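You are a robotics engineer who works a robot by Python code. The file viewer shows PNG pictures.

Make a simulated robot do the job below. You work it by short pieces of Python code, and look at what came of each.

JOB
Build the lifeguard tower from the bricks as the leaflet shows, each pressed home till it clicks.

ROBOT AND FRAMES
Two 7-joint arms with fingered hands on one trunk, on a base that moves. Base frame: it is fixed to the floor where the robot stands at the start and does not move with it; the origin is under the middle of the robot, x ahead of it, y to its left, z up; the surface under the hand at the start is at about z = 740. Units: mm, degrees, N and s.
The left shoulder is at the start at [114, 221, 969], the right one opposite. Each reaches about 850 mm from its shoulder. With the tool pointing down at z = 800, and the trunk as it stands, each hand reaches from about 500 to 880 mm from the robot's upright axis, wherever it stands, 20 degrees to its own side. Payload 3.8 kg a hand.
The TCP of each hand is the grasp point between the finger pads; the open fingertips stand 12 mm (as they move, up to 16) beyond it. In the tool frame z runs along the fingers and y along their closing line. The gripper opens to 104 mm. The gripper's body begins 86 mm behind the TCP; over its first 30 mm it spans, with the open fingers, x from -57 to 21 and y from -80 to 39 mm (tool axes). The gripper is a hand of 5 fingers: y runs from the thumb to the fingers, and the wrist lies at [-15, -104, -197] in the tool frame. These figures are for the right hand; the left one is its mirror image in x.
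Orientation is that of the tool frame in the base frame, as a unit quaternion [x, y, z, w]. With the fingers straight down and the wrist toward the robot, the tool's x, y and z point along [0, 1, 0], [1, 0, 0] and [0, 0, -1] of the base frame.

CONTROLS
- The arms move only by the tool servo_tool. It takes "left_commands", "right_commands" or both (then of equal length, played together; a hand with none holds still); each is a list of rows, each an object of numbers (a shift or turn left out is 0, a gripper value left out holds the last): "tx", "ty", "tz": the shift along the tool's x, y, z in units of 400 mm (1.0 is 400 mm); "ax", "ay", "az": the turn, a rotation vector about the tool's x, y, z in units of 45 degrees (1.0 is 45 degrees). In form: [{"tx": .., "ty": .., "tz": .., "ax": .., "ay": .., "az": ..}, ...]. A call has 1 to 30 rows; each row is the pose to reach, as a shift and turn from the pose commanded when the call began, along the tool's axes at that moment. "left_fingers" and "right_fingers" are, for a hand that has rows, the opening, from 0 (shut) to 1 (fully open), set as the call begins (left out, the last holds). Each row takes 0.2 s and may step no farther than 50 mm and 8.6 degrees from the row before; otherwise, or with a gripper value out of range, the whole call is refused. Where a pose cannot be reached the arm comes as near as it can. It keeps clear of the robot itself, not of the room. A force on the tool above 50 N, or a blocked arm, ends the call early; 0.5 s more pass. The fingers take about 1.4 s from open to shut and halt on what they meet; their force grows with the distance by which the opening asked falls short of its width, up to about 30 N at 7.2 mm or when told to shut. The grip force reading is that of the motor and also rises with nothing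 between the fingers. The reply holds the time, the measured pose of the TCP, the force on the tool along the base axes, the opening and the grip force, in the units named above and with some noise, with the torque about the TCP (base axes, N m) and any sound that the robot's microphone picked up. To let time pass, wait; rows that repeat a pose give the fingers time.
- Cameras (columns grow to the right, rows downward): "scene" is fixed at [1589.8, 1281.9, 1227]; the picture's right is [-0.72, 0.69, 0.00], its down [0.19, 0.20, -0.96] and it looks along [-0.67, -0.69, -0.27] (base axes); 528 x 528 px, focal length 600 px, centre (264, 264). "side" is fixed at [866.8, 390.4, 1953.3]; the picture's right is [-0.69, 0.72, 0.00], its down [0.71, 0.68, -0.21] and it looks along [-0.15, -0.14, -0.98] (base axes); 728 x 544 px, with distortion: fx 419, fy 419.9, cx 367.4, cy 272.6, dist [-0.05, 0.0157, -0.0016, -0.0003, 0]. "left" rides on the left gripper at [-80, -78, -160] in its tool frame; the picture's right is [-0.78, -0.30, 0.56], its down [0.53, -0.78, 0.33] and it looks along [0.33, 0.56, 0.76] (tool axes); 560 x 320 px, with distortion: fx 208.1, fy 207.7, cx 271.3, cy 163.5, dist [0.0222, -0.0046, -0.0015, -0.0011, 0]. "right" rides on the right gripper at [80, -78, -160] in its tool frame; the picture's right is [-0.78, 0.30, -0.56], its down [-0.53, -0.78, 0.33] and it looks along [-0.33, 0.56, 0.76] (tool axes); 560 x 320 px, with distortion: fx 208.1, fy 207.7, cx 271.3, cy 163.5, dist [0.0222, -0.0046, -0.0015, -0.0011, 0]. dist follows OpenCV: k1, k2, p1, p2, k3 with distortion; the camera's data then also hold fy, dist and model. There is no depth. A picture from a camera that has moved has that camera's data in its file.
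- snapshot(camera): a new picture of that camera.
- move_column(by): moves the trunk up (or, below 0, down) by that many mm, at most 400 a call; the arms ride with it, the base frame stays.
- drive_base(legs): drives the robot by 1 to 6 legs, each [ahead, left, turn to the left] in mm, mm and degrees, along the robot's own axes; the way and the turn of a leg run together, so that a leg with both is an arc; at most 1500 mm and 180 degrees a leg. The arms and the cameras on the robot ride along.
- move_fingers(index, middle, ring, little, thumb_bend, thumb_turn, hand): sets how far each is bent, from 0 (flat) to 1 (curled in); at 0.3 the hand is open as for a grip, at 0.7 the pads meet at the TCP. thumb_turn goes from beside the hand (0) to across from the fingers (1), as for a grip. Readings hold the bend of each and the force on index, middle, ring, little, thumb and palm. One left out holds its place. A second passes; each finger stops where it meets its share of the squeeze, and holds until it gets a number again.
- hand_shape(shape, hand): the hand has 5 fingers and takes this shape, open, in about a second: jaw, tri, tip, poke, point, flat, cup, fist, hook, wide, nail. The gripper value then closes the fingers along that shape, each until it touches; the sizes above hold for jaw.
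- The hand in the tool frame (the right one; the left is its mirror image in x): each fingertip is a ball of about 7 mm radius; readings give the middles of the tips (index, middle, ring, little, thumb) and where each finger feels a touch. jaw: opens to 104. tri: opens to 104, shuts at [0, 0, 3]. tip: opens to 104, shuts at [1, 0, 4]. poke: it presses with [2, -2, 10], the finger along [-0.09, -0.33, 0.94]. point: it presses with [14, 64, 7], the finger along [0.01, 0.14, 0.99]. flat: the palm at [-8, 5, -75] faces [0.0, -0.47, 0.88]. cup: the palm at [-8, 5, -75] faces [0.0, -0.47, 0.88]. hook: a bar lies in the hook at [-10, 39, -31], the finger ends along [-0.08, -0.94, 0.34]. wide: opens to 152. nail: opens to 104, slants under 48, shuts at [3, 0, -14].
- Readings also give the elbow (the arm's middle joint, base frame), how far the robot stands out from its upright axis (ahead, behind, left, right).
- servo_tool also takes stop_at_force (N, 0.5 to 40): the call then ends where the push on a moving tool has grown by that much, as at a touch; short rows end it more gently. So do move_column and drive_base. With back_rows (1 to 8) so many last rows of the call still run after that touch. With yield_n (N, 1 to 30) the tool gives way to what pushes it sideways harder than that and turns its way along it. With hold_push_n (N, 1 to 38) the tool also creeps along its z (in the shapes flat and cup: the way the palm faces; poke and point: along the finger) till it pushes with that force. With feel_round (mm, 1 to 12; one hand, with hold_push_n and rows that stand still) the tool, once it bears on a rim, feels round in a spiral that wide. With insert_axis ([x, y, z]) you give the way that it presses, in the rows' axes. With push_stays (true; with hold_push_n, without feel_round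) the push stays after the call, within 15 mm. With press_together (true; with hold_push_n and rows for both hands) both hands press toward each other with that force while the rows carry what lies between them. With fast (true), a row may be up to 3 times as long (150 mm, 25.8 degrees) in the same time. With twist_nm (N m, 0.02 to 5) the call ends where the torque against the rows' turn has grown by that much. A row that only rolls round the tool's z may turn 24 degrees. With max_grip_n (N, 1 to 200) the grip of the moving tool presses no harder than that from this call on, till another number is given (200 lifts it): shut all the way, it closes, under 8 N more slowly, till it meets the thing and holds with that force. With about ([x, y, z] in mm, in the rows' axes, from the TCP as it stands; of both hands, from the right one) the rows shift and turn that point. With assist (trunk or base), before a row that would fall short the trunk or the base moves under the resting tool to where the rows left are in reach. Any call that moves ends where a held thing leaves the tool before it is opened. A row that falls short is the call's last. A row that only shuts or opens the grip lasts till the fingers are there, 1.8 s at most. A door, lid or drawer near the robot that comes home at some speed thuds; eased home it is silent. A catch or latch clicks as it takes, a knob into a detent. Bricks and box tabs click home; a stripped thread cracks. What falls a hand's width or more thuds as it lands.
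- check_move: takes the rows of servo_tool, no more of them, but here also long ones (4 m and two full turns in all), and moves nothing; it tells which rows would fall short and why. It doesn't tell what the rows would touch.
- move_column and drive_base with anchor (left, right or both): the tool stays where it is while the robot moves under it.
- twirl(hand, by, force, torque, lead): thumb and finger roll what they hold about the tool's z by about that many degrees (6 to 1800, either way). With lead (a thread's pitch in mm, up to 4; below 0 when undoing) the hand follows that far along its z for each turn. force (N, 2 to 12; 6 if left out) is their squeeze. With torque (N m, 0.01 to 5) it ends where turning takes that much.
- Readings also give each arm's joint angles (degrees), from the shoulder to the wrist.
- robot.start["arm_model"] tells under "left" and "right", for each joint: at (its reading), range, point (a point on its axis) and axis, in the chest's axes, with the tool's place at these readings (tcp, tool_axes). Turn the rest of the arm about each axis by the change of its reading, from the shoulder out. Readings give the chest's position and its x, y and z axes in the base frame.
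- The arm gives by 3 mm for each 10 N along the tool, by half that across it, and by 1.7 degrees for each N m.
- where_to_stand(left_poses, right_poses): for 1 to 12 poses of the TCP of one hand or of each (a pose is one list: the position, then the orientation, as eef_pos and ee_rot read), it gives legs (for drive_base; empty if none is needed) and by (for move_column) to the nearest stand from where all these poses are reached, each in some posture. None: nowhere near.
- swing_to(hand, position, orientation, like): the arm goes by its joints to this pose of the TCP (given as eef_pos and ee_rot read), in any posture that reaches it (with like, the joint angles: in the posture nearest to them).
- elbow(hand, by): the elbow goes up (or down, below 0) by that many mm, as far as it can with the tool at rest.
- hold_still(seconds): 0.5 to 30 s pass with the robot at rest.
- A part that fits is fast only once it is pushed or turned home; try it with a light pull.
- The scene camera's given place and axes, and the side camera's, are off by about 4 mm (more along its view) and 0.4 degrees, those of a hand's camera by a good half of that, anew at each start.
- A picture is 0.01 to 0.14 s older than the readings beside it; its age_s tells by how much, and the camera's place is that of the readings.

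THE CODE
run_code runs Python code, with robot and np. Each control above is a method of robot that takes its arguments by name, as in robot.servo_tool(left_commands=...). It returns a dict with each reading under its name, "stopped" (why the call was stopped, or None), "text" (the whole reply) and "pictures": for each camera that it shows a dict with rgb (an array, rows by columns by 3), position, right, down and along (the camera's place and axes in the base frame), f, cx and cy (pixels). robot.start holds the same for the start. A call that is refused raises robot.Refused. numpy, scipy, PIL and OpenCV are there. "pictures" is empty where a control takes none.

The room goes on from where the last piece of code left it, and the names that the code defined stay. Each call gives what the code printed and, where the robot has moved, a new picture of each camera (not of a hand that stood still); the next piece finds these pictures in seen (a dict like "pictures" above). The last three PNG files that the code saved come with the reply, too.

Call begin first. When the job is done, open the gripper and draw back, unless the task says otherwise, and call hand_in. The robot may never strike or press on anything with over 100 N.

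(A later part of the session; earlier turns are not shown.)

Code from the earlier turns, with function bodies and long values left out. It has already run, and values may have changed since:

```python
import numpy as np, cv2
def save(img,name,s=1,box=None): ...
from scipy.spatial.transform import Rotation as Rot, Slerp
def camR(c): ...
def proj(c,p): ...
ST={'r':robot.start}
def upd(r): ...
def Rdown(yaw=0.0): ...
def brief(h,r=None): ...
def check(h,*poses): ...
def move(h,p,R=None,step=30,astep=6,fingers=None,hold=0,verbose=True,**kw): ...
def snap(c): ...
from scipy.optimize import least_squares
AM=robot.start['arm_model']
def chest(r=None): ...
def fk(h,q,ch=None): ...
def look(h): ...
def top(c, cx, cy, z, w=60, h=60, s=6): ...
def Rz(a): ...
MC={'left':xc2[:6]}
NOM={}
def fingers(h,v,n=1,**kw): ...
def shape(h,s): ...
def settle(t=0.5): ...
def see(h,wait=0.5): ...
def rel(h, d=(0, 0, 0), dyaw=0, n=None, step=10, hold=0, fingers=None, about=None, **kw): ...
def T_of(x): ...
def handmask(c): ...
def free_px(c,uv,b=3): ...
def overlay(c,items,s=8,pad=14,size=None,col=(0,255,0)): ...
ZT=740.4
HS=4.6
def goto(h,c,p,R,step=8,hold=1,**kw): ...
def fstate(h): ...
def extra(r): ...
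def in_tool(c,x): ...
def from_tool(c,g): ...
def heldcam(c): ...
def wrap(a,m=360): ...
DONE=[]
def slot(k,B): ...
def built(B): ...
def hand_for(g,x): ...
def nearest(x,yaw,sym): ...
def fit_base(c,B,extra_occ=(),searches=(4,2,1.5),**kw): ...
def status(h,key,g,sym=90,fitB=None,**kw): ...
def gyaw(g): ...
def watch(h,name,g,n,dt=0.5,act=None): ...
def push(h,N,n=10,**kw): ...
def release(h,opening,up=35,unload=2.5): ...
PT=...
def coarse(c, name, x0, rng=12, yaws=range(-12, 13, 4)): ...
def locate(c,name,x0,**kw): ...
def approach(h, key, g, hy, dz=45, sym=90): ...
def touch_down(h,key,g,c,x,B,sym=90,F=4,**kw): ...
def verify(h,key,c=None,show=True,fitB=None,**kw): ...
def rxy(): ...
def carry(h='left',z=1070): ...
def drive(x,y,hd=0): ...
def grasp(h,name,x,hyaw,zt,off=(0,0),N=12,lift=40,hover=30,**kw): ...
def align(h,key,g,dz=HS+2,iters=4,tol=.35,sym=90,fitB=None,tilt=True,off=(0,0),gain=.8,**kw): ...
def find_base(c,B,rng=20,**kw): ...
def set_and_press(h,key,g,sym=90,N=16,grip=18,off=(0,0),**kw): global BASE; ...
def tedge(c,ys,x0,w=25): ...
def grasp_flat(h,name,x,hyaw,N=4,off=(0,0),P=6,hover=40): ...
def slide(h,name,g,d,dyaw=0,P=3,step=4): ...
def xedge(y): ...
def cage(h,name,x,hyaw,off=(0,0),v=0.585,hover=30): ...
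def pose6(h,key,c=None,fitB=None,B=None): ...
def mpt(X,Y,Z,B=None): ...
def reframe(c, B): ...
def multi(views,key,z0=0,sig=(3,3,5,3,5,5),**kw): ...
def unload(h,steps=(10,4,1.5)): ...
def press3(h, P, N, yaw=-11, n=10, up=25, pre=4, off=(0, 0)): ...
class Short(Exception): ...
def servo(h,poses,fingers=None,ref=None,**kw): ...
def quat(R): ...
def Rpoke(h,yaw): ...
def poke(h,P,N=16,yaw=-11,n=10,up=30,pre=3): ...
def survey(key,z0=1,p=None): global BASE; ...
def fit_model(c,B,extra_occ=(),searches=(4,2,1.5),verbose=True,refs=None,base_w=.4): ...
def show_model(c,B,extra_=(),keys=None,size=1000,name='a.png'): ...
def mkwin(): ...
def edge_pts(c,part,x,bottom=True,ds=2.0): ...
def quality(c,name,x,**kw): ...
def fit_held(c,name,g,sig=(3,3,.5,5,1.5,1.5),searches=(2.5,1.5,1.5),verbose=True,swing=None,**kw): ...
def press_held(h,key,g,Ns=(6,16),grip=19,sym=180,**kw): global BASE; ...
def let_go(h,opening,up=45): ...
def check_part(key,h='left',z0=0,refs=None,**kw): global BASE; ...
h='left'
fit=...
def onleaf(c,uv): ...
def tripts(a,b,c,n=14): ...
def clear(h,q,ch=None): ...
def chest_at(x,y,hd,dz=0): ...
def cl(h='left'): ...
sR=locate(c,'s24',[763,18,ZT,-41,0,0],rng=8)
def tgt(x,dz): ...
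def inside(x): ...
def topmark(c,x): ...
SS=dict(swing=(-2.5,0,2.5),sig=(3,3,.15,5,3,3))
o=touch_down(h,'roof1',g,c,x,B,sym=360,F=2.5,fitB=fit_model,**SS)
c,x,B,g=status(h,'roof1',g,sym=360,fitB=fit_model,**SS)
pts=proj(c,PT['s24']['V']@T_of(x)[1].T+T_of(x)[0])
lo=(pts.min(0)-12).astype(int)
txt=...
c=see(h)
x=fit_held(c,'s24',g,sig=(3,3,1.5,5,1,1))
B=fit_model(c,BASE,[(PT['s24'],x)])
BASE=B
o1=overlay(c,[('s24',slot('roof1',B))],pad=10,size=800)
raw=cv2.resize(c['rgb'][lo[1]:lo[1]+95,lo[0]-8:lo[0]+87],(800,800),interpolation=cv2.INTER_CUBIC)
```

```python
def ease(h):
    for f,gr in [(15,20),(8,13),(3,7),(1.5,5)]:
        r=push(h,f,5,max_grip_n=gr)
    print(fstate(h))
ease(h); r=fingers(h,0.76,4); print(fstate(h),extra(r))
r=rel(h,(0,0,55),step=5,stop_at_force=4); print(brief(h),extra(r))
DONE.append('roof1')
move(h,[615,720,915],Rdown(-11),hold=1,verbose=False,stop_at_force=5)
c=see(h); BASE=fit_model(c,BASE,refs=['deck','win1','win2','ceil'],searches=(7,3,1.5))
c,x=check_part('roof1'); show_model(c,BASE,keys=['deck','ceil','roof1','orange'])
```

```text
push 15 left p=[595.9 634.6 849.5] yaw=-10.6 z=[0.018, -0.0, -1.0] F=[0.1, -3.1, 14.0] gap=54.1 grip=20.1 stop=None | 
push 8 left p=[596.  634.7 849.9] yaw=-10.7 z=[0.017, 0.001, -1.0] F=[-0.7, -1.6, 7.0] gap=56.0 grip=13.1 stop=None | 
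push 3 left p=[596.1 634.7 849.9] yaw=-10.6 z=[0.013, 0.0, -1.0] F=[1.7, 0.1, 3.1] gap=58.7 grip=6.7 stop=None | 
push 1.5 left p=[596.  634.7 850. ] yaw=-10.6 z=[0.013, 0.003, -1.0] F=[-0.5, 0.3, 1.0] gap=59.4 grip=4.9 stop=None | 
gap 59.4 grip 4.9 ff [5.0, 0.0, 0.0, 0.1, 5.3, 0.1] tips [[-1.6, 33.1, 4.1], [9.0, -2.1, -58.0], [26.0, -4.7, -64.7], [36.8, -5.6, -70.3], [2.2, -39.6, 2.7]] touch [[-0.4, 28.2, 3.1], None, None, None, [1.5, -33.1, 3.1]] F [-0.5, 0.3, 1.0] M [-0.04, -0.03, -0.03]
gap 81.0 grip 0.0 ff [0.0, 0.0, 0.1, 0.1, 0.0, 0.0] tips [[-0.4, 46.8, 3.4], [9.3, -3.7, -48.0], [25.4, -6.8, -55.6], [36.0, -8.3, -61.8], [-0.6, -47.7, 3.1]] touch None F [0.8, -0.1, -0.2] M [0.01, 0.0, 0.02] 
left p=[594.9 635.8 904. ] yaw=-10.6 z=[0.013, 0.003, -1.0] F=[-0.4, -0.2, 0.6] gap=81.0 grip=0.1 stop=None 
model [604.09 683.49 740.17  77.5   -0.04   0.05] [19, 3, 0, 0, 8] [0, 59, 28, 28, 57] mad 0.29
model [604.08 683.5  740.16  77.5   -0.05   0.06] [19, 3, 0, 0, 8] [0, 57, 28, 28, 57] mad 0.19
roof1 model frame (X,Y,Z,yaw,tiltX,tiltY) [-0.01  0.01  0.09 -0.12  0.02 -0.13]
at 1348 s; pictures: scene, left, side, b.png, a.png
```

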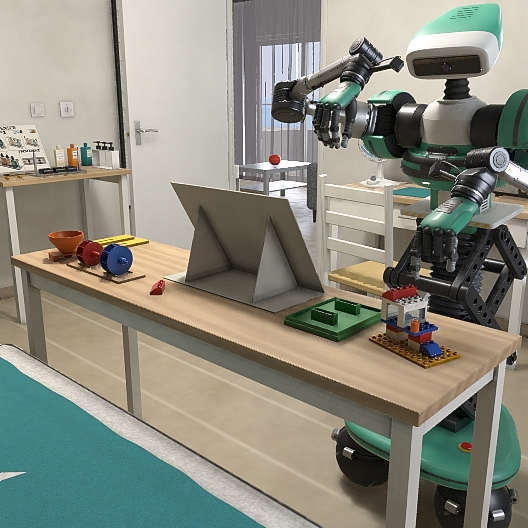

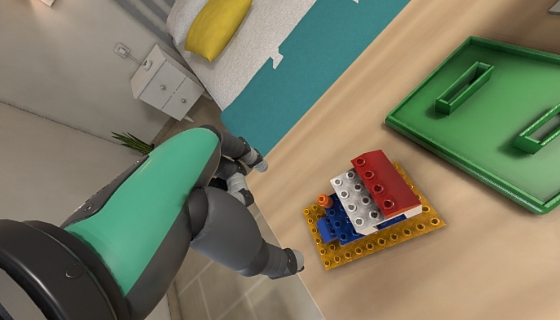

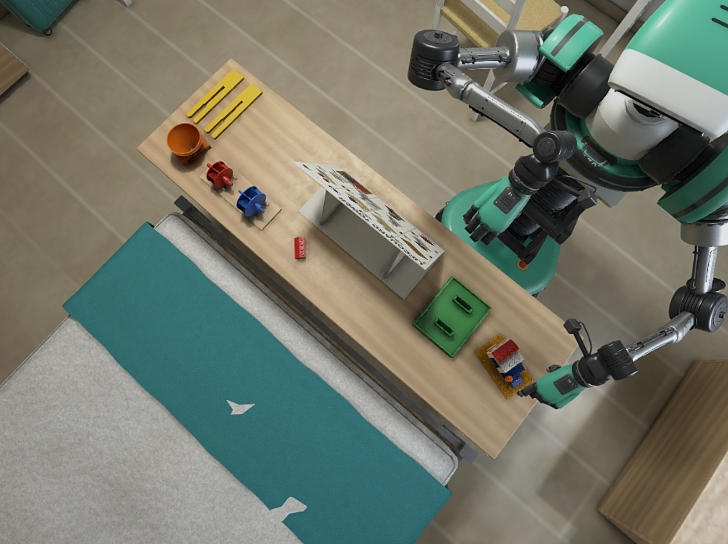

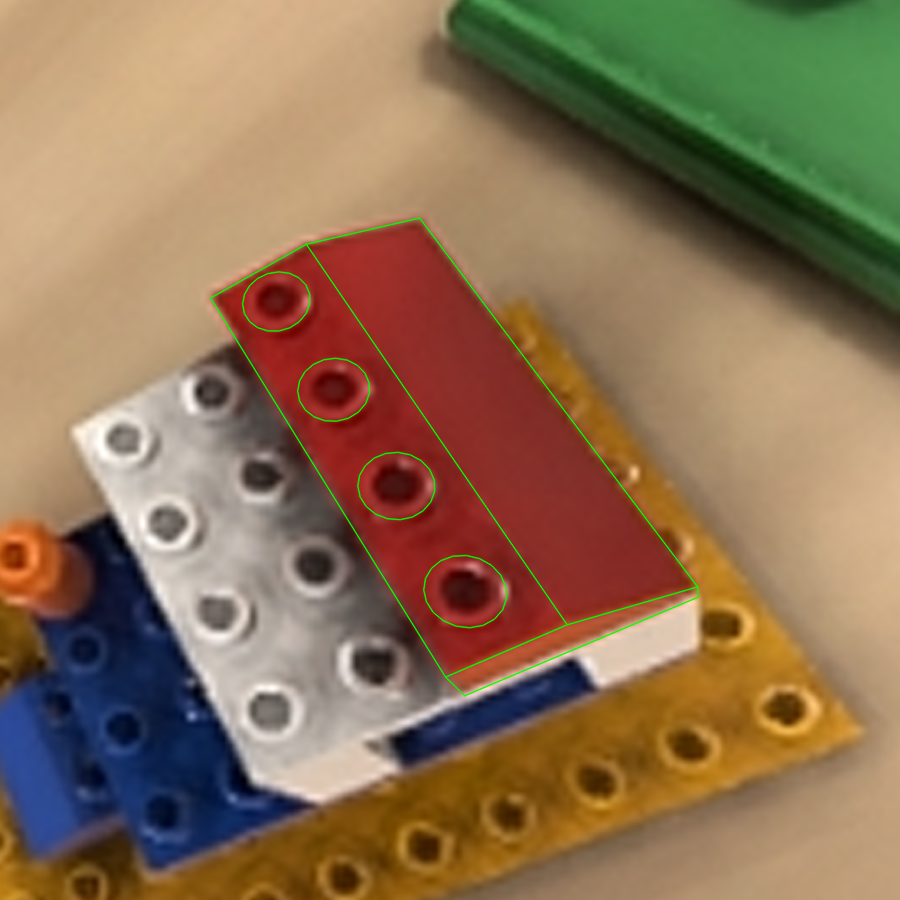

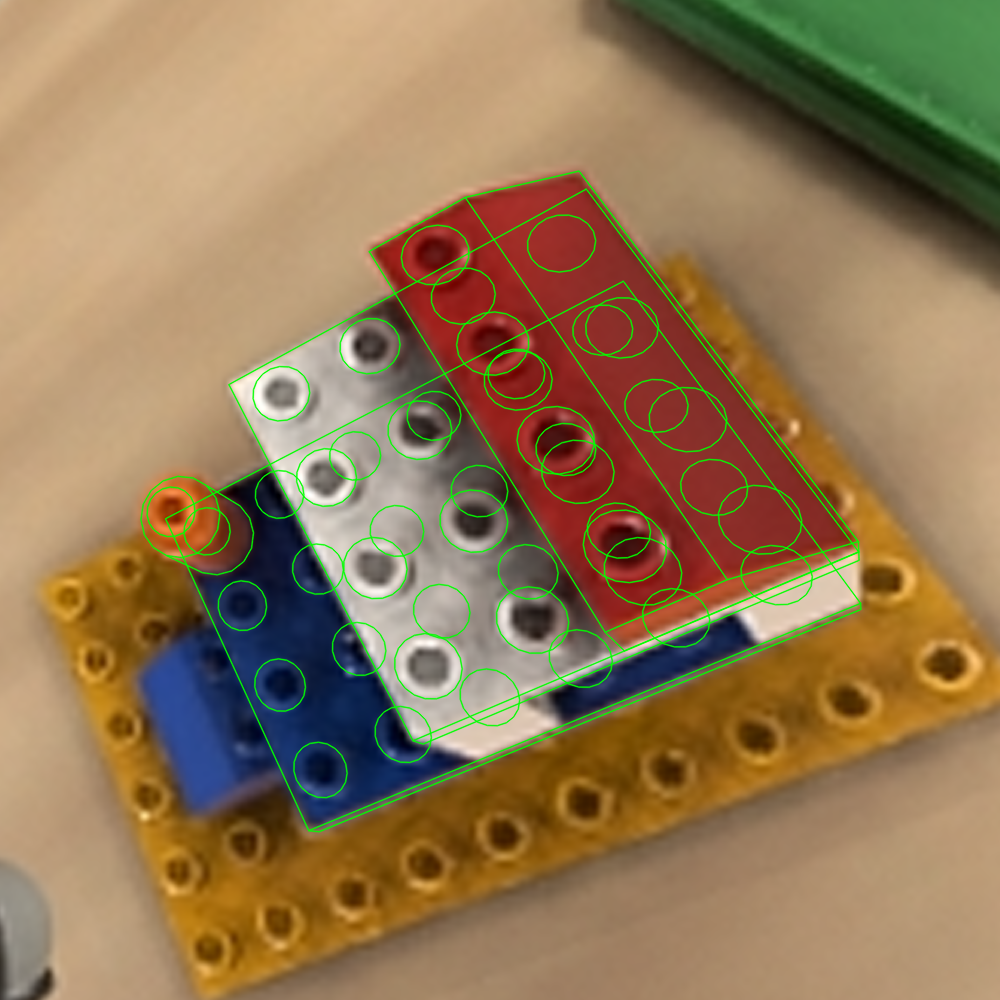

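```python
rg=np.array(AM[h]['range'])
PR=np.array([762.4,21.5,755]); RR=Rdown(-131.35)
def ik_el(h,p,R,q0,ch,ez):
    def f(q):
        pp,R2,J=fk(h,q,ch); return np.r_[pp-p,np.degrees(Rot.from_matrix(R2.T@R).as_rotvec())*3,.05*(J[3][2]-ez),.002*(q-q0)]
    s=least_squares(f,np.clip(q0,rg[:,0]+1,rg[:,1]-1),bounds=(rg[:,0],rg[:,1])); return s.x,np.linalg.norm(s.fun[:6])
print(chest()[0],rxy())
q0=np.array([56,25,-40,66,57,-61,-23.])
for st in [(140,300,-60,0),(140,200,-50,0),(140,300,-60,120),(140,200,-50,120),(140,100,-40,120),(140,200,-70,120),(140,100,-60,200),(140,200,-60,200),(140,0,-50,200)]:
    ch=chest_at(*st); print(st,'shoulder',np.round(fk(h,q0,ch)[2][1]))
    for de in (-120,-20,60):
        q,e=ik_el(h,PR,RR,q0,ch,1100+st[3]*.6+de); print('   ',np.round(q),round(e,1),clear(h,q,ch),np.round(fk(h,q,ch)[2][3]))
```

```text
[  56.5  452.6 1154.7] [ 44.7 448.9   0. ]
(140, 300, -60, 0) shoulder [ 360.  368. 1149.]
    [ 47.  35.  -7.  48.  69. -89. -90.] 0.0 {'upper': 18, 'fore': 3, 'hand': 86, 'cam': 148} [590. 299. 980.]
    [ 78.  53. -95.  48. 136. -64. -95.] 0.0 {'upper': 78, 'fore': 74, 'hand': 86, 'cam': 148} [ 640.  316. 1080.]
    [  94.   49. -130.   48.  164.  -59. -105.] 0.2 {'upper': 114, 'fore': 98, 'hand': 86, 'cam': 148} [ 642.  294. 1116.]
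(140, 200, -50, 0) shoulder [ 345.  305. 1149.]
    [ 45.  39. -19.  55.  79. -89. -91.] 0.0 {'upper': 23, 'fore': 7, 'hand': 86, 'cam': 148} [584. 292. 980.]
    [ 78.  54. -93.  55. 132. -66. -97.] 0.0 {'upper': 77, 'fore': 68, 'hand': 86, 'cam': 148} [ 630.  307. 1080.]
    [  98.   48. -135.   55.  164.  -59. -109.] 0.1 {'upper': 127, 'fore': 102, 'hand': 86, 'cam': 148} [ 636.  275. 1130.]
(140, 300, -60, 120) shoulder [ 360.  368. 1269.]
    [  57.   24.   14.   12.   42.  -74. -114.] 11.5 {'upper': 126, 'fore': 70, 'hand': 82, 'cam': 135} [ 579.  242. 1120.]
    [  59.   27.  -19.   11.   74.  -71. -113.] 11.5 {'upper': 129, 'fore': 73, 'hand': 82, 'cam': 135} [ 580.  240. 1124.]
    [  59.   24.   18.    9.   38.  -73. -115.] 11.5 {'upper': 132, 'fore': 75, 'hand': 82, 'cam': 135} [ 582.  239. 1127.]
(140, 200, -50, 120) shoulder [ 345.  305. 1269.]
    [  57.   21.   16.   14.   36.  -80. -118.] 3.6 {'upper': 123, 'fore': 65, 'hand': 85, 'cam': 144} [ 573.  207. 1113.]
    [  59.   22.   13.    9.   38.  -78. -119.] 3.5 {'upper': 131, 'fore': 73, 'hand': 85, 'cam': 144} [ 579.  204. 1125.]
    [  62.   22.   15.    6.   36.  -77. -121.] 3.8 {'upper': 138, 'fore': 79, 'hand': 85, 'cam': 144} [ 583.  202. 1133.]
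(140, 100, -40, 120) shoulder [ 323.  239. 1269.]
    [  57.   19.   15.   15.   34.  -85. -124.] 2.6 {'upper': 128, 'fore': 59, 'hand': 85, 'cam': 145} [ 560.  171. 1110.]
    [  60.   20.   12.    9.   36.  -82. -125.] 2.3 {'upper': 137, 'fore': 70, 'hand': 85, 'cam': 145} [ 569.  168. 1126.]
    [  63.   20.   13.    4.   34.  -80. -127.] 2.9 {'upper': 145, 'fore': 78, 'hand': 85, 'cam': 145} [ 575.  167. 1136.]
(140, 200, -70, 120) shoulder [ 369.  229. 1269.]
    [  16.   38.   21.   50.   68.  -86. -106.] 0.0 {'upper': 78, 'fore': 26, 'hand': 86, 'cam': 148} [ 566.  237. 1052.]
    [  33.   67.  -59.   50.  139.  -59. -113.] 0.0 {'upper': 149, 'fore': 112, 'hand': 86, 'cam': 148} [ 637.  252. 1152.]
    [  59.   69. -103.   50.  164.  -55. -122.] 0.2 {'upper': 179, 'fore': 128, 'hand': 86, 'cam': 148} [ 648.  227. 1181.]
(140, 100, -60, 200) shoulder [ 360.  168. 1349.]
    [  39.   32.   40.   13.   32.  -79. -134.] 4.5 {'upper': 165, 'fore': 89, 'hand': 85, 'cam': 142} [ 581.  132. 1159.]
    [  39.   37.    5.   10.   67.  -76. -133.] 4.5 {'upper': 170, 'fore': 94, 'hand': 85, 'cam': 142} [ 586.  130. 1166.]
    [  41.   41.  -50.   11.  121.  -71. -133.] 4.5 {'upper': 168, 'fore': 93, 'hand': 85, 'cam': 142} [ 585.  132. 1164.]
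(140, 200, -60, 200) shoulder [ 360.  268. 1349.]
    [  46.   31.   -9.   11.   75.  -68. -124.] 17.4 {'upper': 173, 'fore': 90, 'hand': 80, 'cam': 126} [ 576.  188. 1167.]
    [  47.   33.  -27.   11.   92.  -66. -124.] 17.4 {'upper': 174, 'fore': 90, 'hand': 80, 'cam': 126} [ 576.  187. 1168.]
    [  47.   29.   15.   10.   50.  -70. -126.] 17.4 {'upper': 175, 'fore': 91, 'hand': 80, 'cam': 126} [ 577.  186. 1170.]
(140, 0, -50, 200) shoulder [ 345.  105. 1349.]
    [  40.   33.   23.   12.   44.  -80. -138.] 8.9 {'upper': 172, 'fore': 87, 'hand': 83, 'cam': 136} [ 572.   99. 1163.]
    [  42.   38.  -27.   11.   93.  -76. -137.] 8.9 {'upper': 174, 'fore': 89, 'hand': 83, 'cam': 136} [ 574.   97. 1166.]
    [  43.   33.   37.    9.   29.  -80. -140.] 9.0 {'upper': 177, 'fore': 92, 'hand': 83, 'cam': 136} [ 577.   98. 1170.]
at 1348 s; pictures: none, as the robot has not moved
```

```python
print(NOM,MC)
rgR=np.array(AM['right']['range']); print(rgR.T, ST['r']['right_joint angles'])
def Rt(yaw,t): return Rdown(yaw)@Rot.from_euler('y',t,degrees=True).as_matrix()
print(np.round(Rt(48.65,15)[:,2],2))
qR=np.array([56,25,-40,66,57,-61,-23.])
print(np.round(fk('right',qR)[2]),np.round(fk('right',qR*[1,1,-1,1,-1,1,-1])[2]))
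```

```text
{'left': (array([ -81.09,  -78.04, -159.71]), array([[-0.78,  0.54,  0.33],
       [-0.3 , -0.78,  0.56],
       [ 0.56,  0.33,  0.76]]))} {'left': array([-0.46, -1.85,  6.53,  0.23, -0.43,  0.08])}
[[ -66.  -23. -147.    2. -164. -115. -172.]
 [ 170.  147.  147.  144.  164.  115.  172.]] [110.8, 38.5, -71.9, 117.4, -105.4, 100.8, -105.5]
[-0.19  0.17 -0.97]
[[  96.  300. 1149.]
 [  96.  231. 1149.]
 [ 155.  194. 1096.]
 [ 314.  125.  984.]
 [ 421.  145.  974.]
 [ 627.  225.  998.]
 [ 653.  247.  954.]] [[  96.  300. 1149.]
 [  96.  231. 1149.]
 [ 155.  194. 1096.]
 [ 302.   91.  995.]
 [ 375.   13. 1015.]
 [ 499. -144. 1113.]
 [ 500. -195. 1092.]]
at 1348 s; pictures: none, as the robot has not moved
```

```python
def ik_el(h,p,R,q0,ch,ez):
    def f(q):
        pp,R2,J=fk(h,q,ch); return np.r_[pp-p,np.degrees(Rot.from_matrix(R2.T@R).as_rotvec())*3,.05*(J[3][2]-ez),.002*(q-q0)]
    s=least_squares(f,np.clip(q0,rg[:,0]+1,rg[:,1]-1),bounds=(rg[:,0],rg[:,1])); return s.x,np.linalg.norm(s.fun[:6])
for t in (15,22):
  for st in [(130,-200,30,0),(130,-300,30,0),(140,-200,45,0),(140,-300,45,0),(140,-300,30,-60)]:
    ch=chest_at(*st); print(t,st,'shoulder',np.round(fk('right',qR,ch)[2][1]))
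    for ez in (970,1070):
        q,e=ik_el('right',PR,Rt(48.65,t),qR,ch,ez+st[3]); print('   ',np.round(q),round(e,1),clear('right',q,ch),np.round(fk('right',q,ch)[2][3]))
sd=snap('side'); save(top(sd,680,-250,ZT,330,260,1.8),'a.png')
```

```text
15 (130, -200, 30, 0) shoulder [ 283. -363. 1149.]
    [ 53.  22. -41.  59.  57. -52.   0.] 0.0 {'upper': 276, 'fore': 103, 'hand': 86, 'cam': 73} [ 514. -335.  970.]
    [  82.   31. -100.   59.   97.  -28.    9.] 0.0 {'upper': 292, 'fore': 104, 'hand': 86, 'cam': 73} [ 565. -346. 1070.]
15 (130, -300, 30, 0) shoulder [ 283. -463. 1149.]
    [ 66.  -7.  -5.  22.  25. -48. -17.] 0.9 {'upper': 266, 'fore': 90, 'hand': 86, 'cam': 72} [ 491. -299. 1023.]
    [  86.   -1. -140.   20.  164.  -30.  -20.] 0.0 {'upper': 270, 'fore': 91, 'hand': 86, 'cam': 73} [ 514. -301. 1068.]
15 (140, -200, 45, 0) shoulder [ 330. -318. 1149.]
    [ 36.  45. -31.  81.  58. -49.  13.] 0.0 {'upper': 300, 'fore': 110, 'hand': 86, 'cam': 73} [ 556. -370.  970.]
    [ 71.  59. -87.  81.  77. -28.  27.] 0.0 {'upper': 308, 'fore': 110, 'hand': 86, 'cam': 73} [ 607. -372. 1070.]
15 (140, -300, 45, 0) shoulder [ 330. -418. 1149.]
    [ 50.  30. -38.  63.  51. -50.  13.] 0.0 {'upper': 301, 'fore': 110, 'hand': 86, 'cam': 73} [ 558. -371.  970.]
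    [ 80.  40. -97.  63.  83. -28.  28.] 0.0 {'upper': 309, 'fore': 110, 'hand': 86, 'cam': 73} [ 609. -373. 1070.]
15 (140, -300, 30, -60) shoulder [ 293. -463. 1089.]
    [ 60.  -7.  -6.  45.  20. -62.  -9.] 0.1 {'upper': 251, 'fore': 97, 'hand': 86, 'cam': 72} [ 486. -307.  932.]
    [ 82.  15. -85.  45.  86. -40.  13.] 0.0 {'upper': 300, 'fore': 108, 'hand': 86, 'cam': 73} [ 558. -364. 1010.]
22 (130, -200, 30, 0) shoulder [ 283. -363. 1149.]
    [ 53.  21. -37.  54.  65. -52.  -6.] 0.0 {'upper': 272, 'fore': 121, 'hand': 86, 'cam': 84} [ 513. -331.  970.]
    [  82.   31. -103.   54.  120.  -28.   -8.] 0.0 {'upper': 289, 'fore': 122, 'hand': 86, 'cam': 84} [ 565. -342. 1070.]
22 (130, -300, 30, 0) shoulder [ 283. -463. 1149.]
    [ 70.  -5.  -3.  14.  36. -46. -23.] 4.1 {'upper': 268, 'fore': 109, 'hand': 84, 'cam': 80} [ 502. -302. 1039.]
    [ 72.  -5. -11.  10.  44. -44. -24.] 3.9 {'upper': 267, 'fore': 108, 'hand': 84, 'cam': 80} [ 505. -299. 1050.]
22 (140, -200, 45, 0) shoulder [ 330. -318. 1149.]
    [ 35.  46. -30.  77.  69. -47.   7.] 0.0 {'upper': 301, 'fore': 131, 'hand': 86, 'cam': 84} [ 556. -371.  970.]
    [ 71.  59. -88.  77.  97. -25.  12.] 0.0 {'upper': 309, 'fore': 131, 'hand': 86, 'cam': 84} [ 607. -373. 1070.]
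22 (140, -300, 45, 0) shoulder [ 330. -418. 1149.]
    [ 50.  30. -36.  59.  61. -48.   7.] 0.0 {'upper': 303, 'fore': 131, 'hand': 86, 'cam': 84} [ 558. -373.  970.]
    [ 80.  40. -99.  59. 104. -24.  12.] 0.0 {'upper': 310, 'fore': 131, 'hand': 86, 'cam': 84} [ 609. -374. 1070.]
22 (140, -300, 30, -60) shoulder [ 293. -463. 1089.]
    [ 61.  -5.  -4.  41.  28. -62. -11.] 0.2 {'upper': 254, 'fore': 117, 'hand': 86, 'cam': 84} [ 495. -312.  939.]
    [ 82.  15. -87.  40. 102. -38.   3.] 0.0 {'upper': 299, 'fore': 128, 'hand': 86, 'cam': 84} [ 558. -363. 1010.]
at 1348 s; pictures: a.png
```

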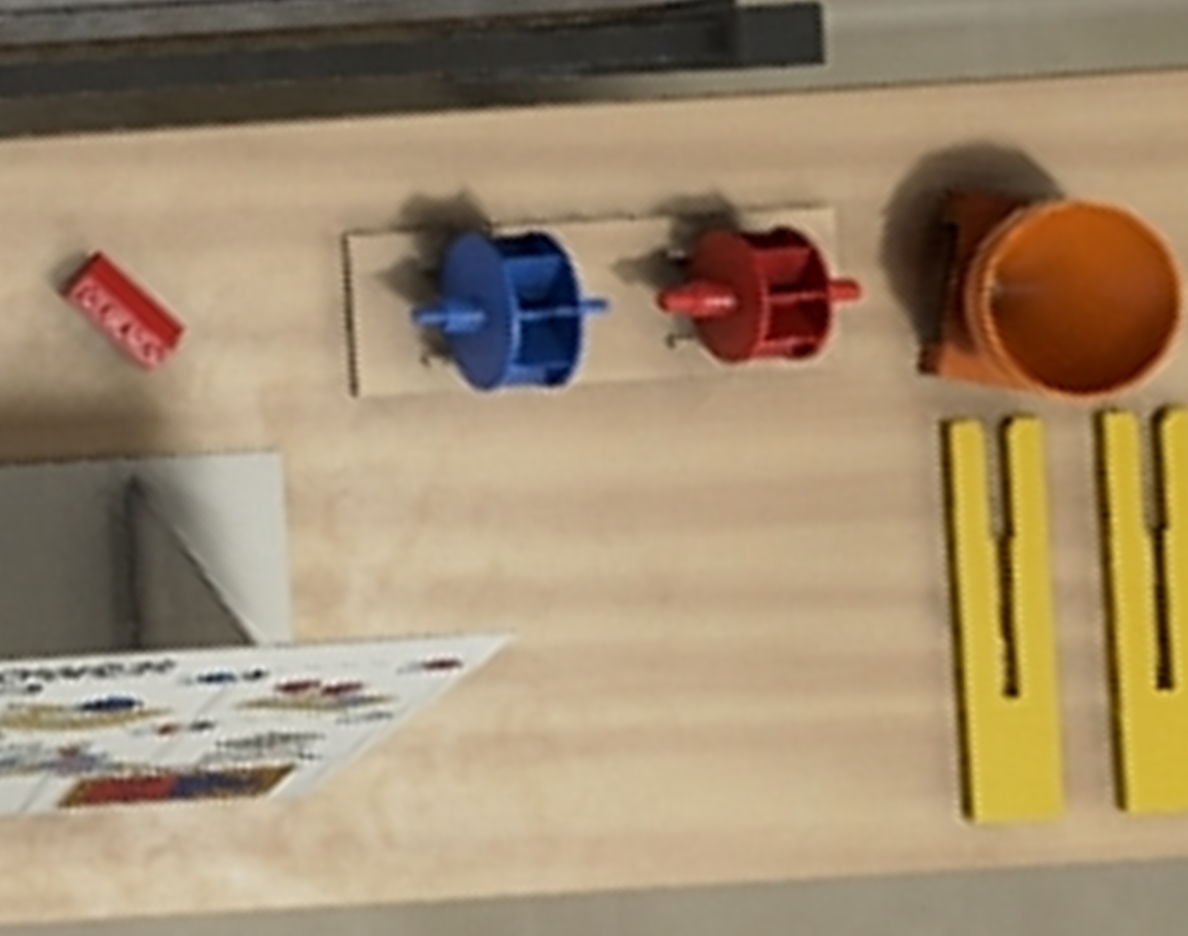

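```python
move('left',[600,730,1000],Rdown(-5),verbose=False); carry('left')
print(brief('right'))
drive(50,-200,0)
hr='right'
r=move(hr,[520,-470,1100],Rdown(0),verbose=True)
r=upd(robot.swing_to(hand=hr,position=[560.,-480.,1060.],orientation=[float(v) for v in quat(Rdown(10))],like=[50,56,-20,105,60,-85,15])); print(extra(r),brief(hr),cl(hr))
```

```text
left p=[ 466.4  738.2 1070.9] yaw=0.2 z=[-0.001, -0.001, -1.0] F=[0.3, -0.2, -0.3] gap=81.0 grip=0.1 stop=None
right p=[ 496.8  390.3 1126.4] yaw=-0.0 z=[-0.007, -0.001, -1.0] F=[0.1, -0.1, 0.1] gap=15.0 grip=0.1 stop=None
at [  51.6 -190.    -0. ] None 
right p=[ 519.9 -467.3 1101.3] yaw=0.0 z=[0.003, -0.006, -1.0] F=[-0.5, 0.1, 0.6] gap=15.0 grip=0.1 stop=None
 right p=[ 560.1 -479.1 1060.4] yaw=10.0 z=[-0.001, -0.002, -1.0] F=[0.0, -1.3, 0.5] gap=15.0 grip=0.0 stop=None [ 59.  63. -25. 114.  68. -90.  25.] {'upper': 641, 'fore': 540, 'hand': 418, 'cam': 440} elbow [ 230. -667. 1079.]
at 1361 s; pictures: scene, right, left, side
```

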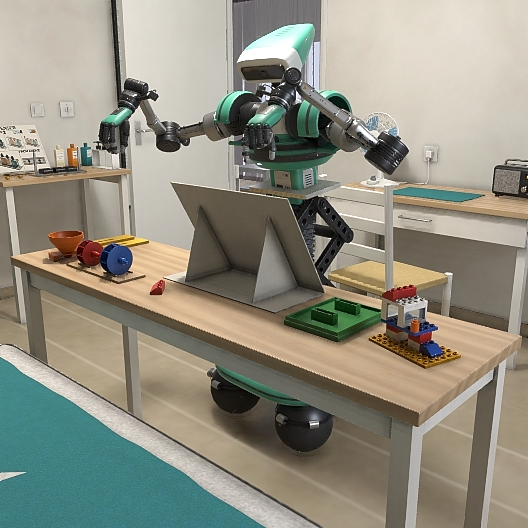

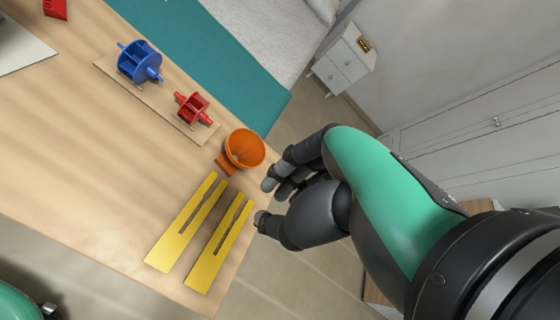

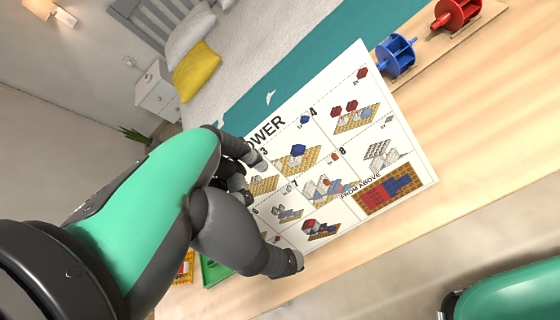

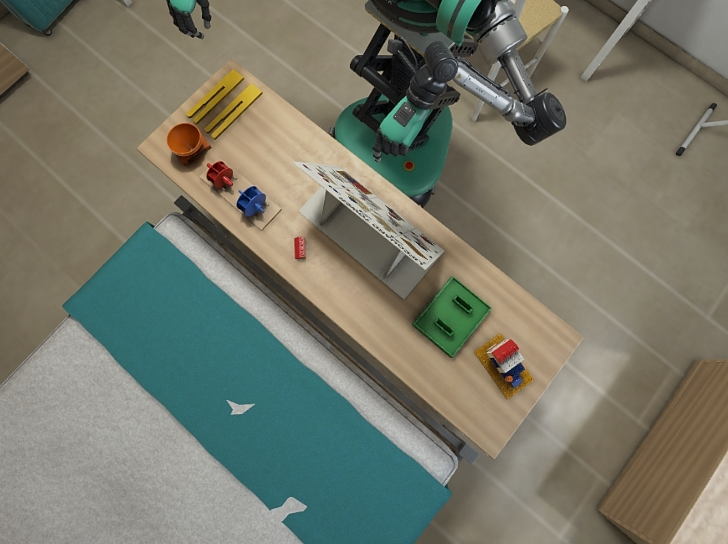

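```python
move(hr,[490,-590,1050],Rdown(5),verbose=False)
drive(130,-200,40); print(brief(hr),cl(hr)); print(brief('left'),cl('left'))
shape(hr,'tip'); fingers(hr,0.84,3)
RT=Rt(48.65,20)
r=move(hr,[770,-130,900],RT,step=15,hold=1,stop_at_force=6); print(cl(hr),fstate(hr))
cs_=[look(hr) for i in range(6)]
t_=np.mean([c['tcp'][1].T@(c['position']-c['tcp'][0]) for c in cs_],0); Rm_=Rot.from_matrix([c['tcp'][1].T@camR(c).T for c in cs_]).mean().as_matrix(); print(t_,Rm_)
NOM['right']=(NOM['left'][0]*[-1,1,1],np.diag([-1,1,1])@NOM['left'][1]@np.diag([-1,1,1])); print(NOM['right'])
```

```text
at [ 127.7 -203.5   39.4] None 
right p=[ 718.  -230.  1048.4] yaw=44.6 z=[-0.001, -0.002, -1.0] F=[0.0, -0.2, 0.1] gap=15.0 grip=0.0 stop=None [ 46. 110. -30. 120.  99. -55.  17.] {'upper': 454, 'fore': 344, 'hand': 179, 'cam': 262} elbow [ 457. -578. 1234.]
left p=[ 266.9  283.4 1071.1] yaw=39.8 z=[0.001, -0.003, -1.0] F=[-0.1, -0.7, -0.1] gap=81.0 grip=0.1 stop=None [  40.   69.   -2.  133.   70. -100.   41.] {'upper': 608, 'fore': 523, 'hand': 345, 'cam': 438} elbow [ -88.  260. 1075.]
right p=[ 771.  -129.6  899.8] yaw=48.4 z=[-0.257, 0.227, -0.939] F=[-0.1, 0.0, 0.8] gap=88.4 grip=0.0 stop=None
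[ 40.  72. -31.  93.  91. -55.   6.] {'upper': 427, 'fore': 235, 'hand': 163, 'cam': 139} elbow [ 540. -503. 1072.] gap 88.4 grip 0.0 ff [0.0, 0.1, 0.1, 0.1, 0.0, 0.0] tips [[0.1, 50.8, 3.6], [-8.5, -3.6, -46.6], [-24.9, -7.3, -54.7], [-36.2, -7.3, -62.5], [0.3, -52.2, 3.1]] touch None F [-0.1, 0.0, 0.8] M [0.0, -0.03, -0.01]
[  80.77  -76.85 -159.  ] [[-0.78 -0.53 -0.33]
 [ 0.3  -0.78  0.55]
 [-0.56  0.33  0.76]]
(array([  81.09,  -78.04, -159.71]), array([[-0.78, -0.54, -0.33],
       [ 0.3 , -0.78,  0.56],
       [-0.56,  0.33,  0.76]]))
at 1376 s; pictures: scene, right, left, side
```

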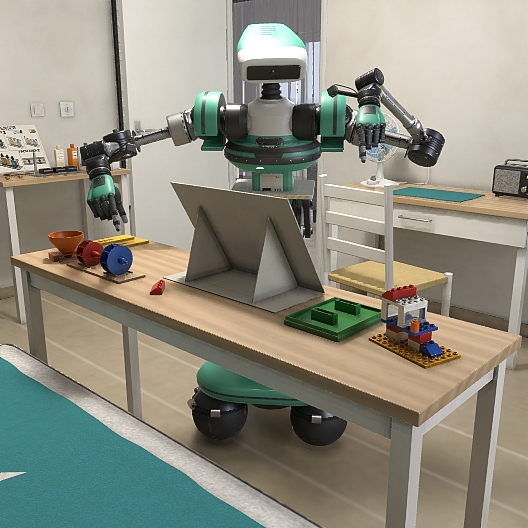

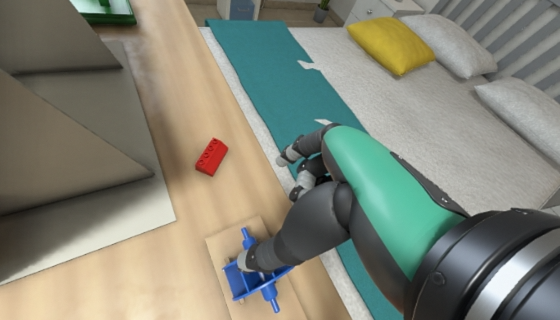

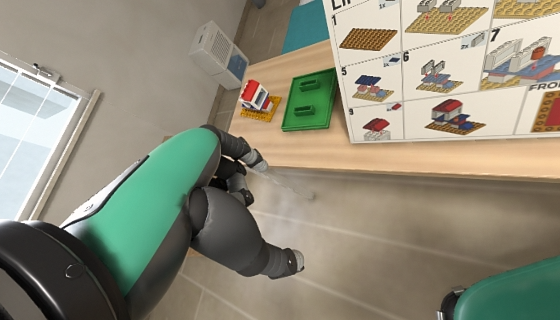

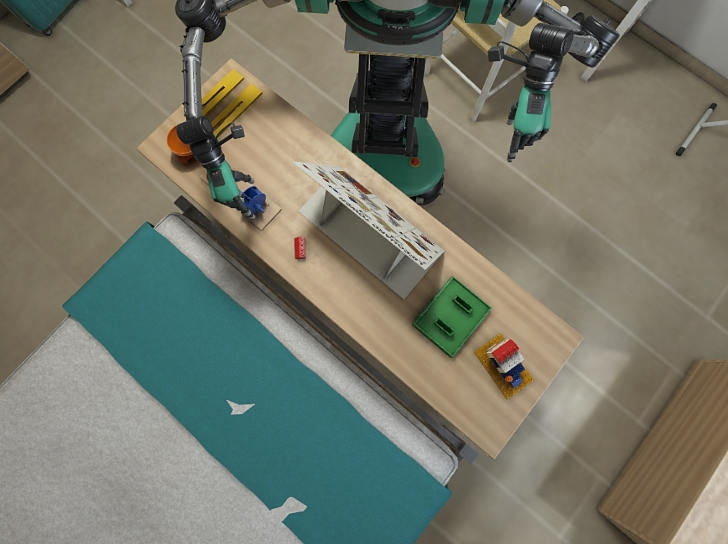

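```python
MC['right']=np.zeros(6); VR=[]
c=see(hr); x=locate(c,'s24',sR,rng=10); VR.append((c,x))
for P in [(800,-40,865),(790,10,820),(768,18,792)]:
    r=move(hr,P,RT,step=12,hold=1,stop_at_force=4,verbose=False); print(brief(hr)[:100],cl(hr))
    if r['stopped']: print(r['stopped']); break
    c=see(hr); x=locate(c,'s24',sR,rng=10); VR.append((c,x))
save(np.hstack([overlay(c,[('s24',x)],pad=25,size=500) for c,x in VR[1:]]),'a.png')
```

```text
s24 [764.6   17.85 740.4  -42.29  -0.    -0.  ] studs [2] edges [157] mad 0.2
right p=[799.1 -39.4 866. ] yaw=48.8 z=[-0.261, 0.224, -0.939] F=[0.0, -0.4, -0.1] gap=88.4 grip=0.0 [ 53.  51. -38.  76.  78. -58.   5.] {'upper': 345, 'fore': 178, 'hand': 158, 'cam': 97} elbow [ 564. -409. 1026.]
s24 [764.44  17.54 740.4  -42.28  -0.    -0.  ] studs [4] edges [162] mad 0.16
right p=[791.9  10.2 817.7] yaw=48.7 z=[-0.258, 0.226, -0.939] F=[0.0, 0.5, -1.1] gap=88.4 grip=0.0  [ 54.  42. -42.  69.  73. -54.   5.] {'upper': 300, 'fore': 135, 'hand': 133, 'cam': 81} elbow [ 561. -366. 1006.]
s24 [764.84  17.04 740.4  -42.28  -0.    -0.  ] studs [4] edges [137] mad 0.16
right p=[766.3  17.6 793.7] yaw=48.6 z=[-0.258, 0.226, -0.939] F=[-0.5, 1.1, 0.1] gap=88.4 grip=0.1  [ 51.  42. -42.  72.  70. -51.   8.] {'upper': 305, 'fore': 117, 'hand': 102, 'cam': 64} elbow [ 554. -371.  994.]
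s24 [764.92  16.84 740.4  -42.57  -0.    -0.  ] studs [4] edges [145] mad 0.16
at 1388 s; pictures: scene, right, side, a.png
```

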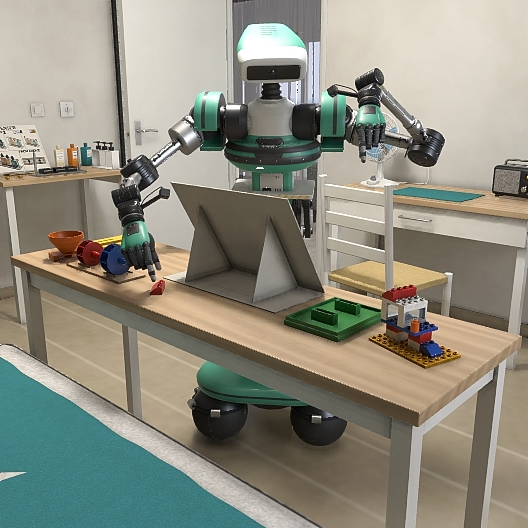

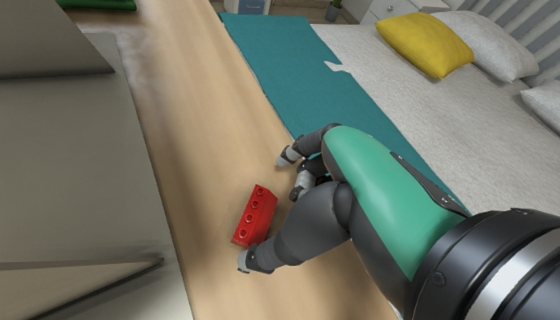

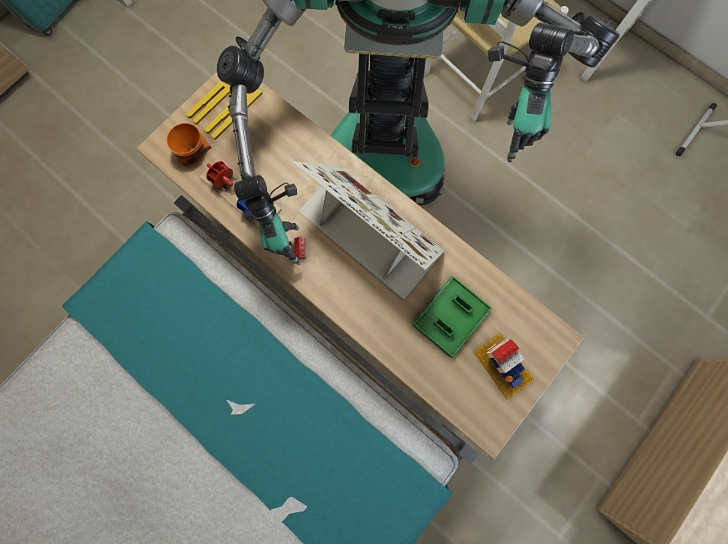

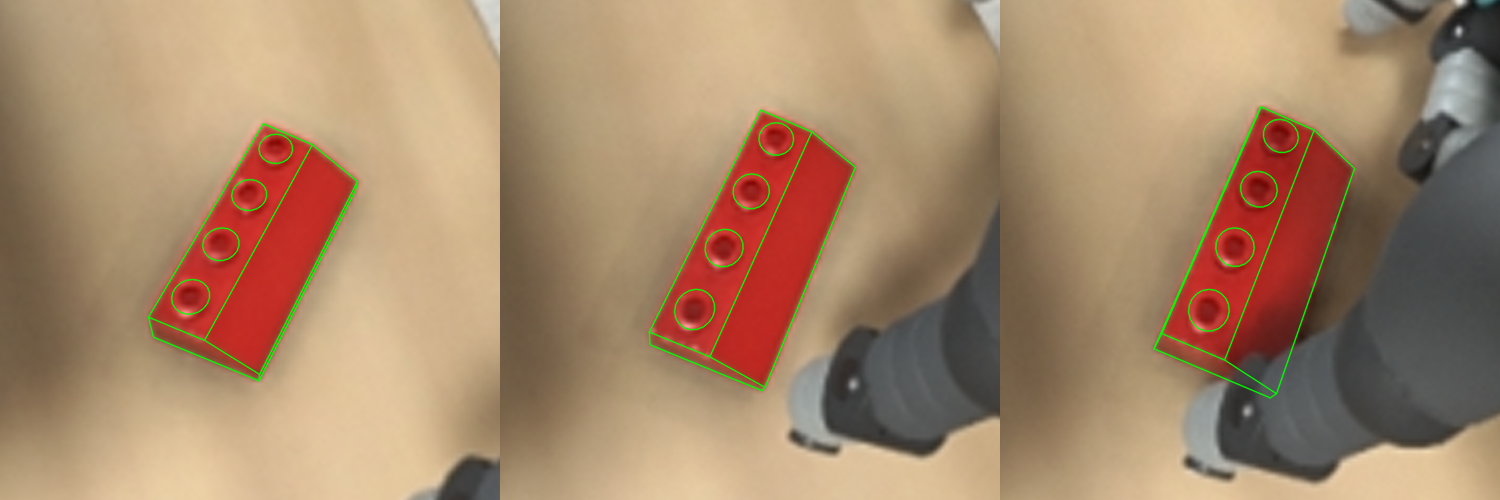

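```python
RT=Rt(47.8,20); xs=np.array([764.3,18.3,ZT,-42.2,0,0])
pc=xs[:3]+Rz(xs[3])@[-3,0,11.2]; pt=pc-3.5*RT[:,2]
c=see(hr); r=goto(hr,c,pt+[0,0,22],RT,step=6,stop_at_force=4)
c=see(hr); r=goto(hr,c,pt,RT,step=4,stop_at_force=3.5); print(brief(hr),extra(r),cl(hr))
c=see(hr); d=pt-c['tcp'][0]; print(d)
if np.linalg.norm(d)>1.2 and not r['stopped']: goto(hr,c,c['tcp'][0]+.7*d,RT,stop_at_force=3.5)
c=see(hr); x=fit(heldcam(c),'s24',xs); o1=overlay(c,[('s24',x)],pad=25,size=700)
if not r['stopped']:
    r=fingers(hr,0.0,3,max_grip_n=12); settle(1.0); print(fstate(hr),extra(r))
    c=see(hr); x=fit(heldcam(c),'s24',x,sig=(50,50,.2,50,2,2)); gR=in_tool(c,x); print(gR[0])
save(np.hstack([o1,overlay(c,[('s24',x)],pad=25,size=700)]),'a.png')
```

```text
right p=[761.6  21.3 755.7] yaw=47.8 z=[-0.254, 0.229, -0.94] F=[-0.7, 0.7, 0.2] gap=88.4 grip=0.1 stop=None  [ 49.  40. -45.  69.  70. -46.   8.] {'upper': 299, 'fore': 121, 'hand': 87, 'cam': 79} elbow [ 548. -365.  984.]
[ 0.86 -1.6   0.13]
s24 [764.8   16.62 740.4  -42.53  -0.    -0.  ] studs [4] edges [135] mad 0.46
gap 58.4 grip 12.2 ff [11.5, 0.1, 0.0, 0.1, 11.6, 0.0] tips [[-0.6, 31.7, 3.8], [-9.1, -2.0, -59.2], [-24.6, -3.8, -65.8], [-37.1, -5.1, -70.9], [0.4, -41.1, 3.6]] touch [[-0.1, 27.9, 4.2], None, None, None, [-0.9, -35.6, 2.8]] F [0.4, 0.0, 0.7] M [-0.01, 0.0, 0.01] 
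s24 [763.93  14.15 740.41 -42.22  -1.77  -1.97] studs [4] edges [122] mad 0.37
[-9.64 -2.95 12.96]
at 1398 s; pictures: scene, right, side, a.png
```

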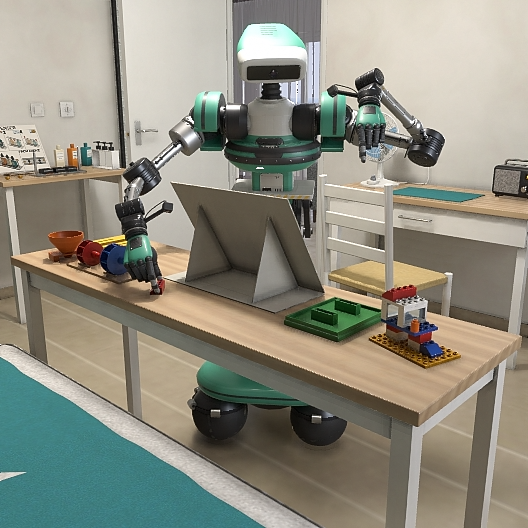

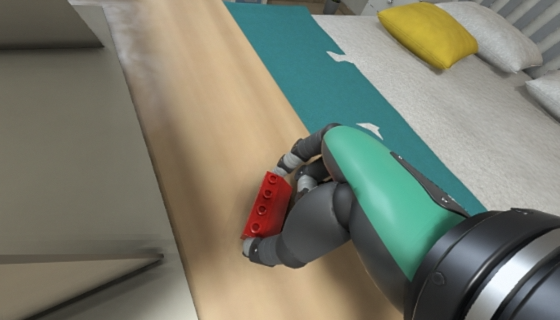

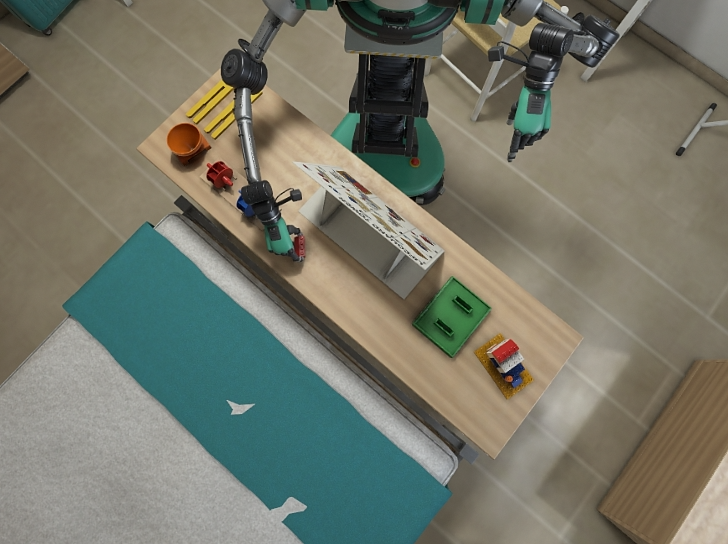

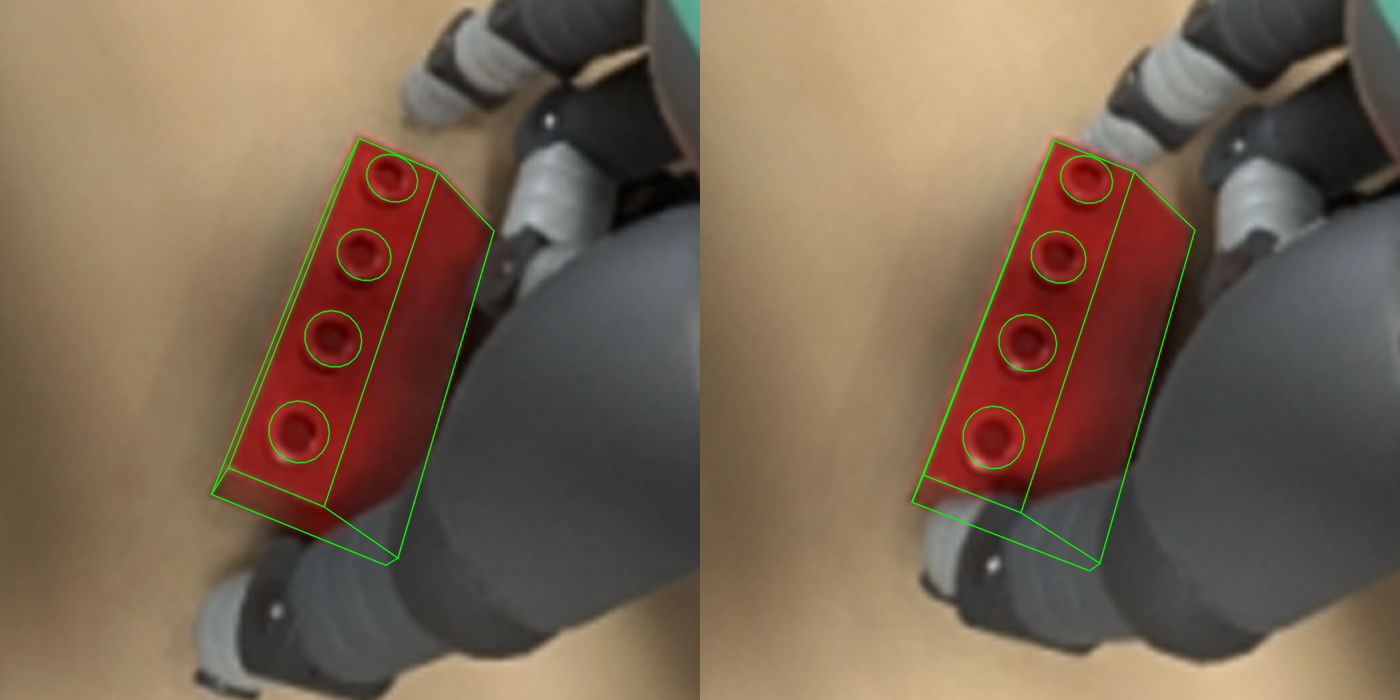

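```python
r=rel(hr,(4,-2,35),step=6); print(fstate(hr),extra(r))
c=see(hr); x=fit_held(c,'s24',gR,sig=(3,3,.2,5,3,3)); gR=in_tool(c,x); print(gR[0])
if x[2]>765:
    for P in [(790,10,825),(800,-40,880),(770,-130,915),(620,-270,900)]:
        r=move(hr,P,RT,step=14,stop_at_force=5,verbose=False); print(brief(hr)[:100],cl(hr))
        if r['stopped']: print(r['stopped']); break
    c=see(hr); x=fit_held(c,'s24',gR,sig=(3,3,.2,5,3,3)); gR=in_tool(c,x); print(gR[0])
    print(check(hr,hand_for(gR,np.array([580,-280,ZT+70,28,0,0])),hand_for(gR,np.array([580,-280,ZT,28,0,0]))))
```

```text
gap 58.4 grip 12.0 ff [11.6, 0.0, 0.1, 0.1, 11.7, 0.0] tips [[-0.6, 31.7, 3.8], [-9.1, -2.0, -59.2], [-24.6, -3.8, -65.8], [-37.1, -5.1, -70.9], [0.4, -41.1, 3.6]] touch [[0.5, 28.3, 4.6], None, None, None, [0.2, -35.6, 3.7]] F [-0.5, -0.1, 1.0] M [-0.04, 0.03, -0.01] 
s24 [768.87  12.4  773.84 -42.36  -1.39  -1.58] studs [4] edges [129] mad 0.33
[-9.36 -2.81 13.15]
right p=[790.1   9.6 824.5] yaw=47.6 z=[-0.255, 0.23, -0.939] F=[-0.1, -0.4, 0.3] gap=58.4 grip=12.5 [ 55.  43. -42.  70.  72. -54.   7.] {'upper': 304, 'fore': 134, 'hand': 134, 'cam': 79} elbow [ 562. -370. 1008.]
right p=[799.8 -40.1 881.5] yaw=47.6 z=[-0.253, 0.229, -0.94] F=[-1.2, 0.1, 0.5] gap=58.4 grip=12.0  [ 54.  52. -37.  78.  77. -60.   7.] {'upper': 346, 'fore': 182, 'hand': 155, 'cam': 105} elbow [ 566. -410. 1030.]
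right p=[ 770.6 -129.5  914.5] yaw=48.1 z=[-0.254, 0.228, -0.94] F=[-0.2, -0.5, -0.7] gap=56.2 grip= [ 41.  73. -31.  95.  92. -56.   7.] {'upper': 428, 'fore': 240, 'hand': 157, 'cam': 147} elbow [ 540. -506. 1076.]
right p=[ 619.6 -270.7  899.5] yaw=47.7 z=[-0.253, 0.231, -0.94] F=[-0.6, -0.2, 0.3] gap=56.8 grip=1 [ 50. 123. -70. 130. 135. -23. -23.] {'upper': 453, 'fore': 340, 'hand': 196, 'cam': 269} elbow [ 408. -596. 1255.]
s24 [ 621.63 -275.45  883.34  -42.84   -1.26   -1.  ] studs [4] edges [140] mad 0.31
[-9.05 -2.72 13.29]
every row is in reach
right fingertips at the last pose, as now bent (base frame): [[560.0, -251.0, 752.0], [603.0, -266.0, 807.0], [620.0, -260.0, 808.0], [632.0, -255.0, 808.0], [594.0, -316.0, 753.0]]
at 1420 s; pictures: scene, right, side
```

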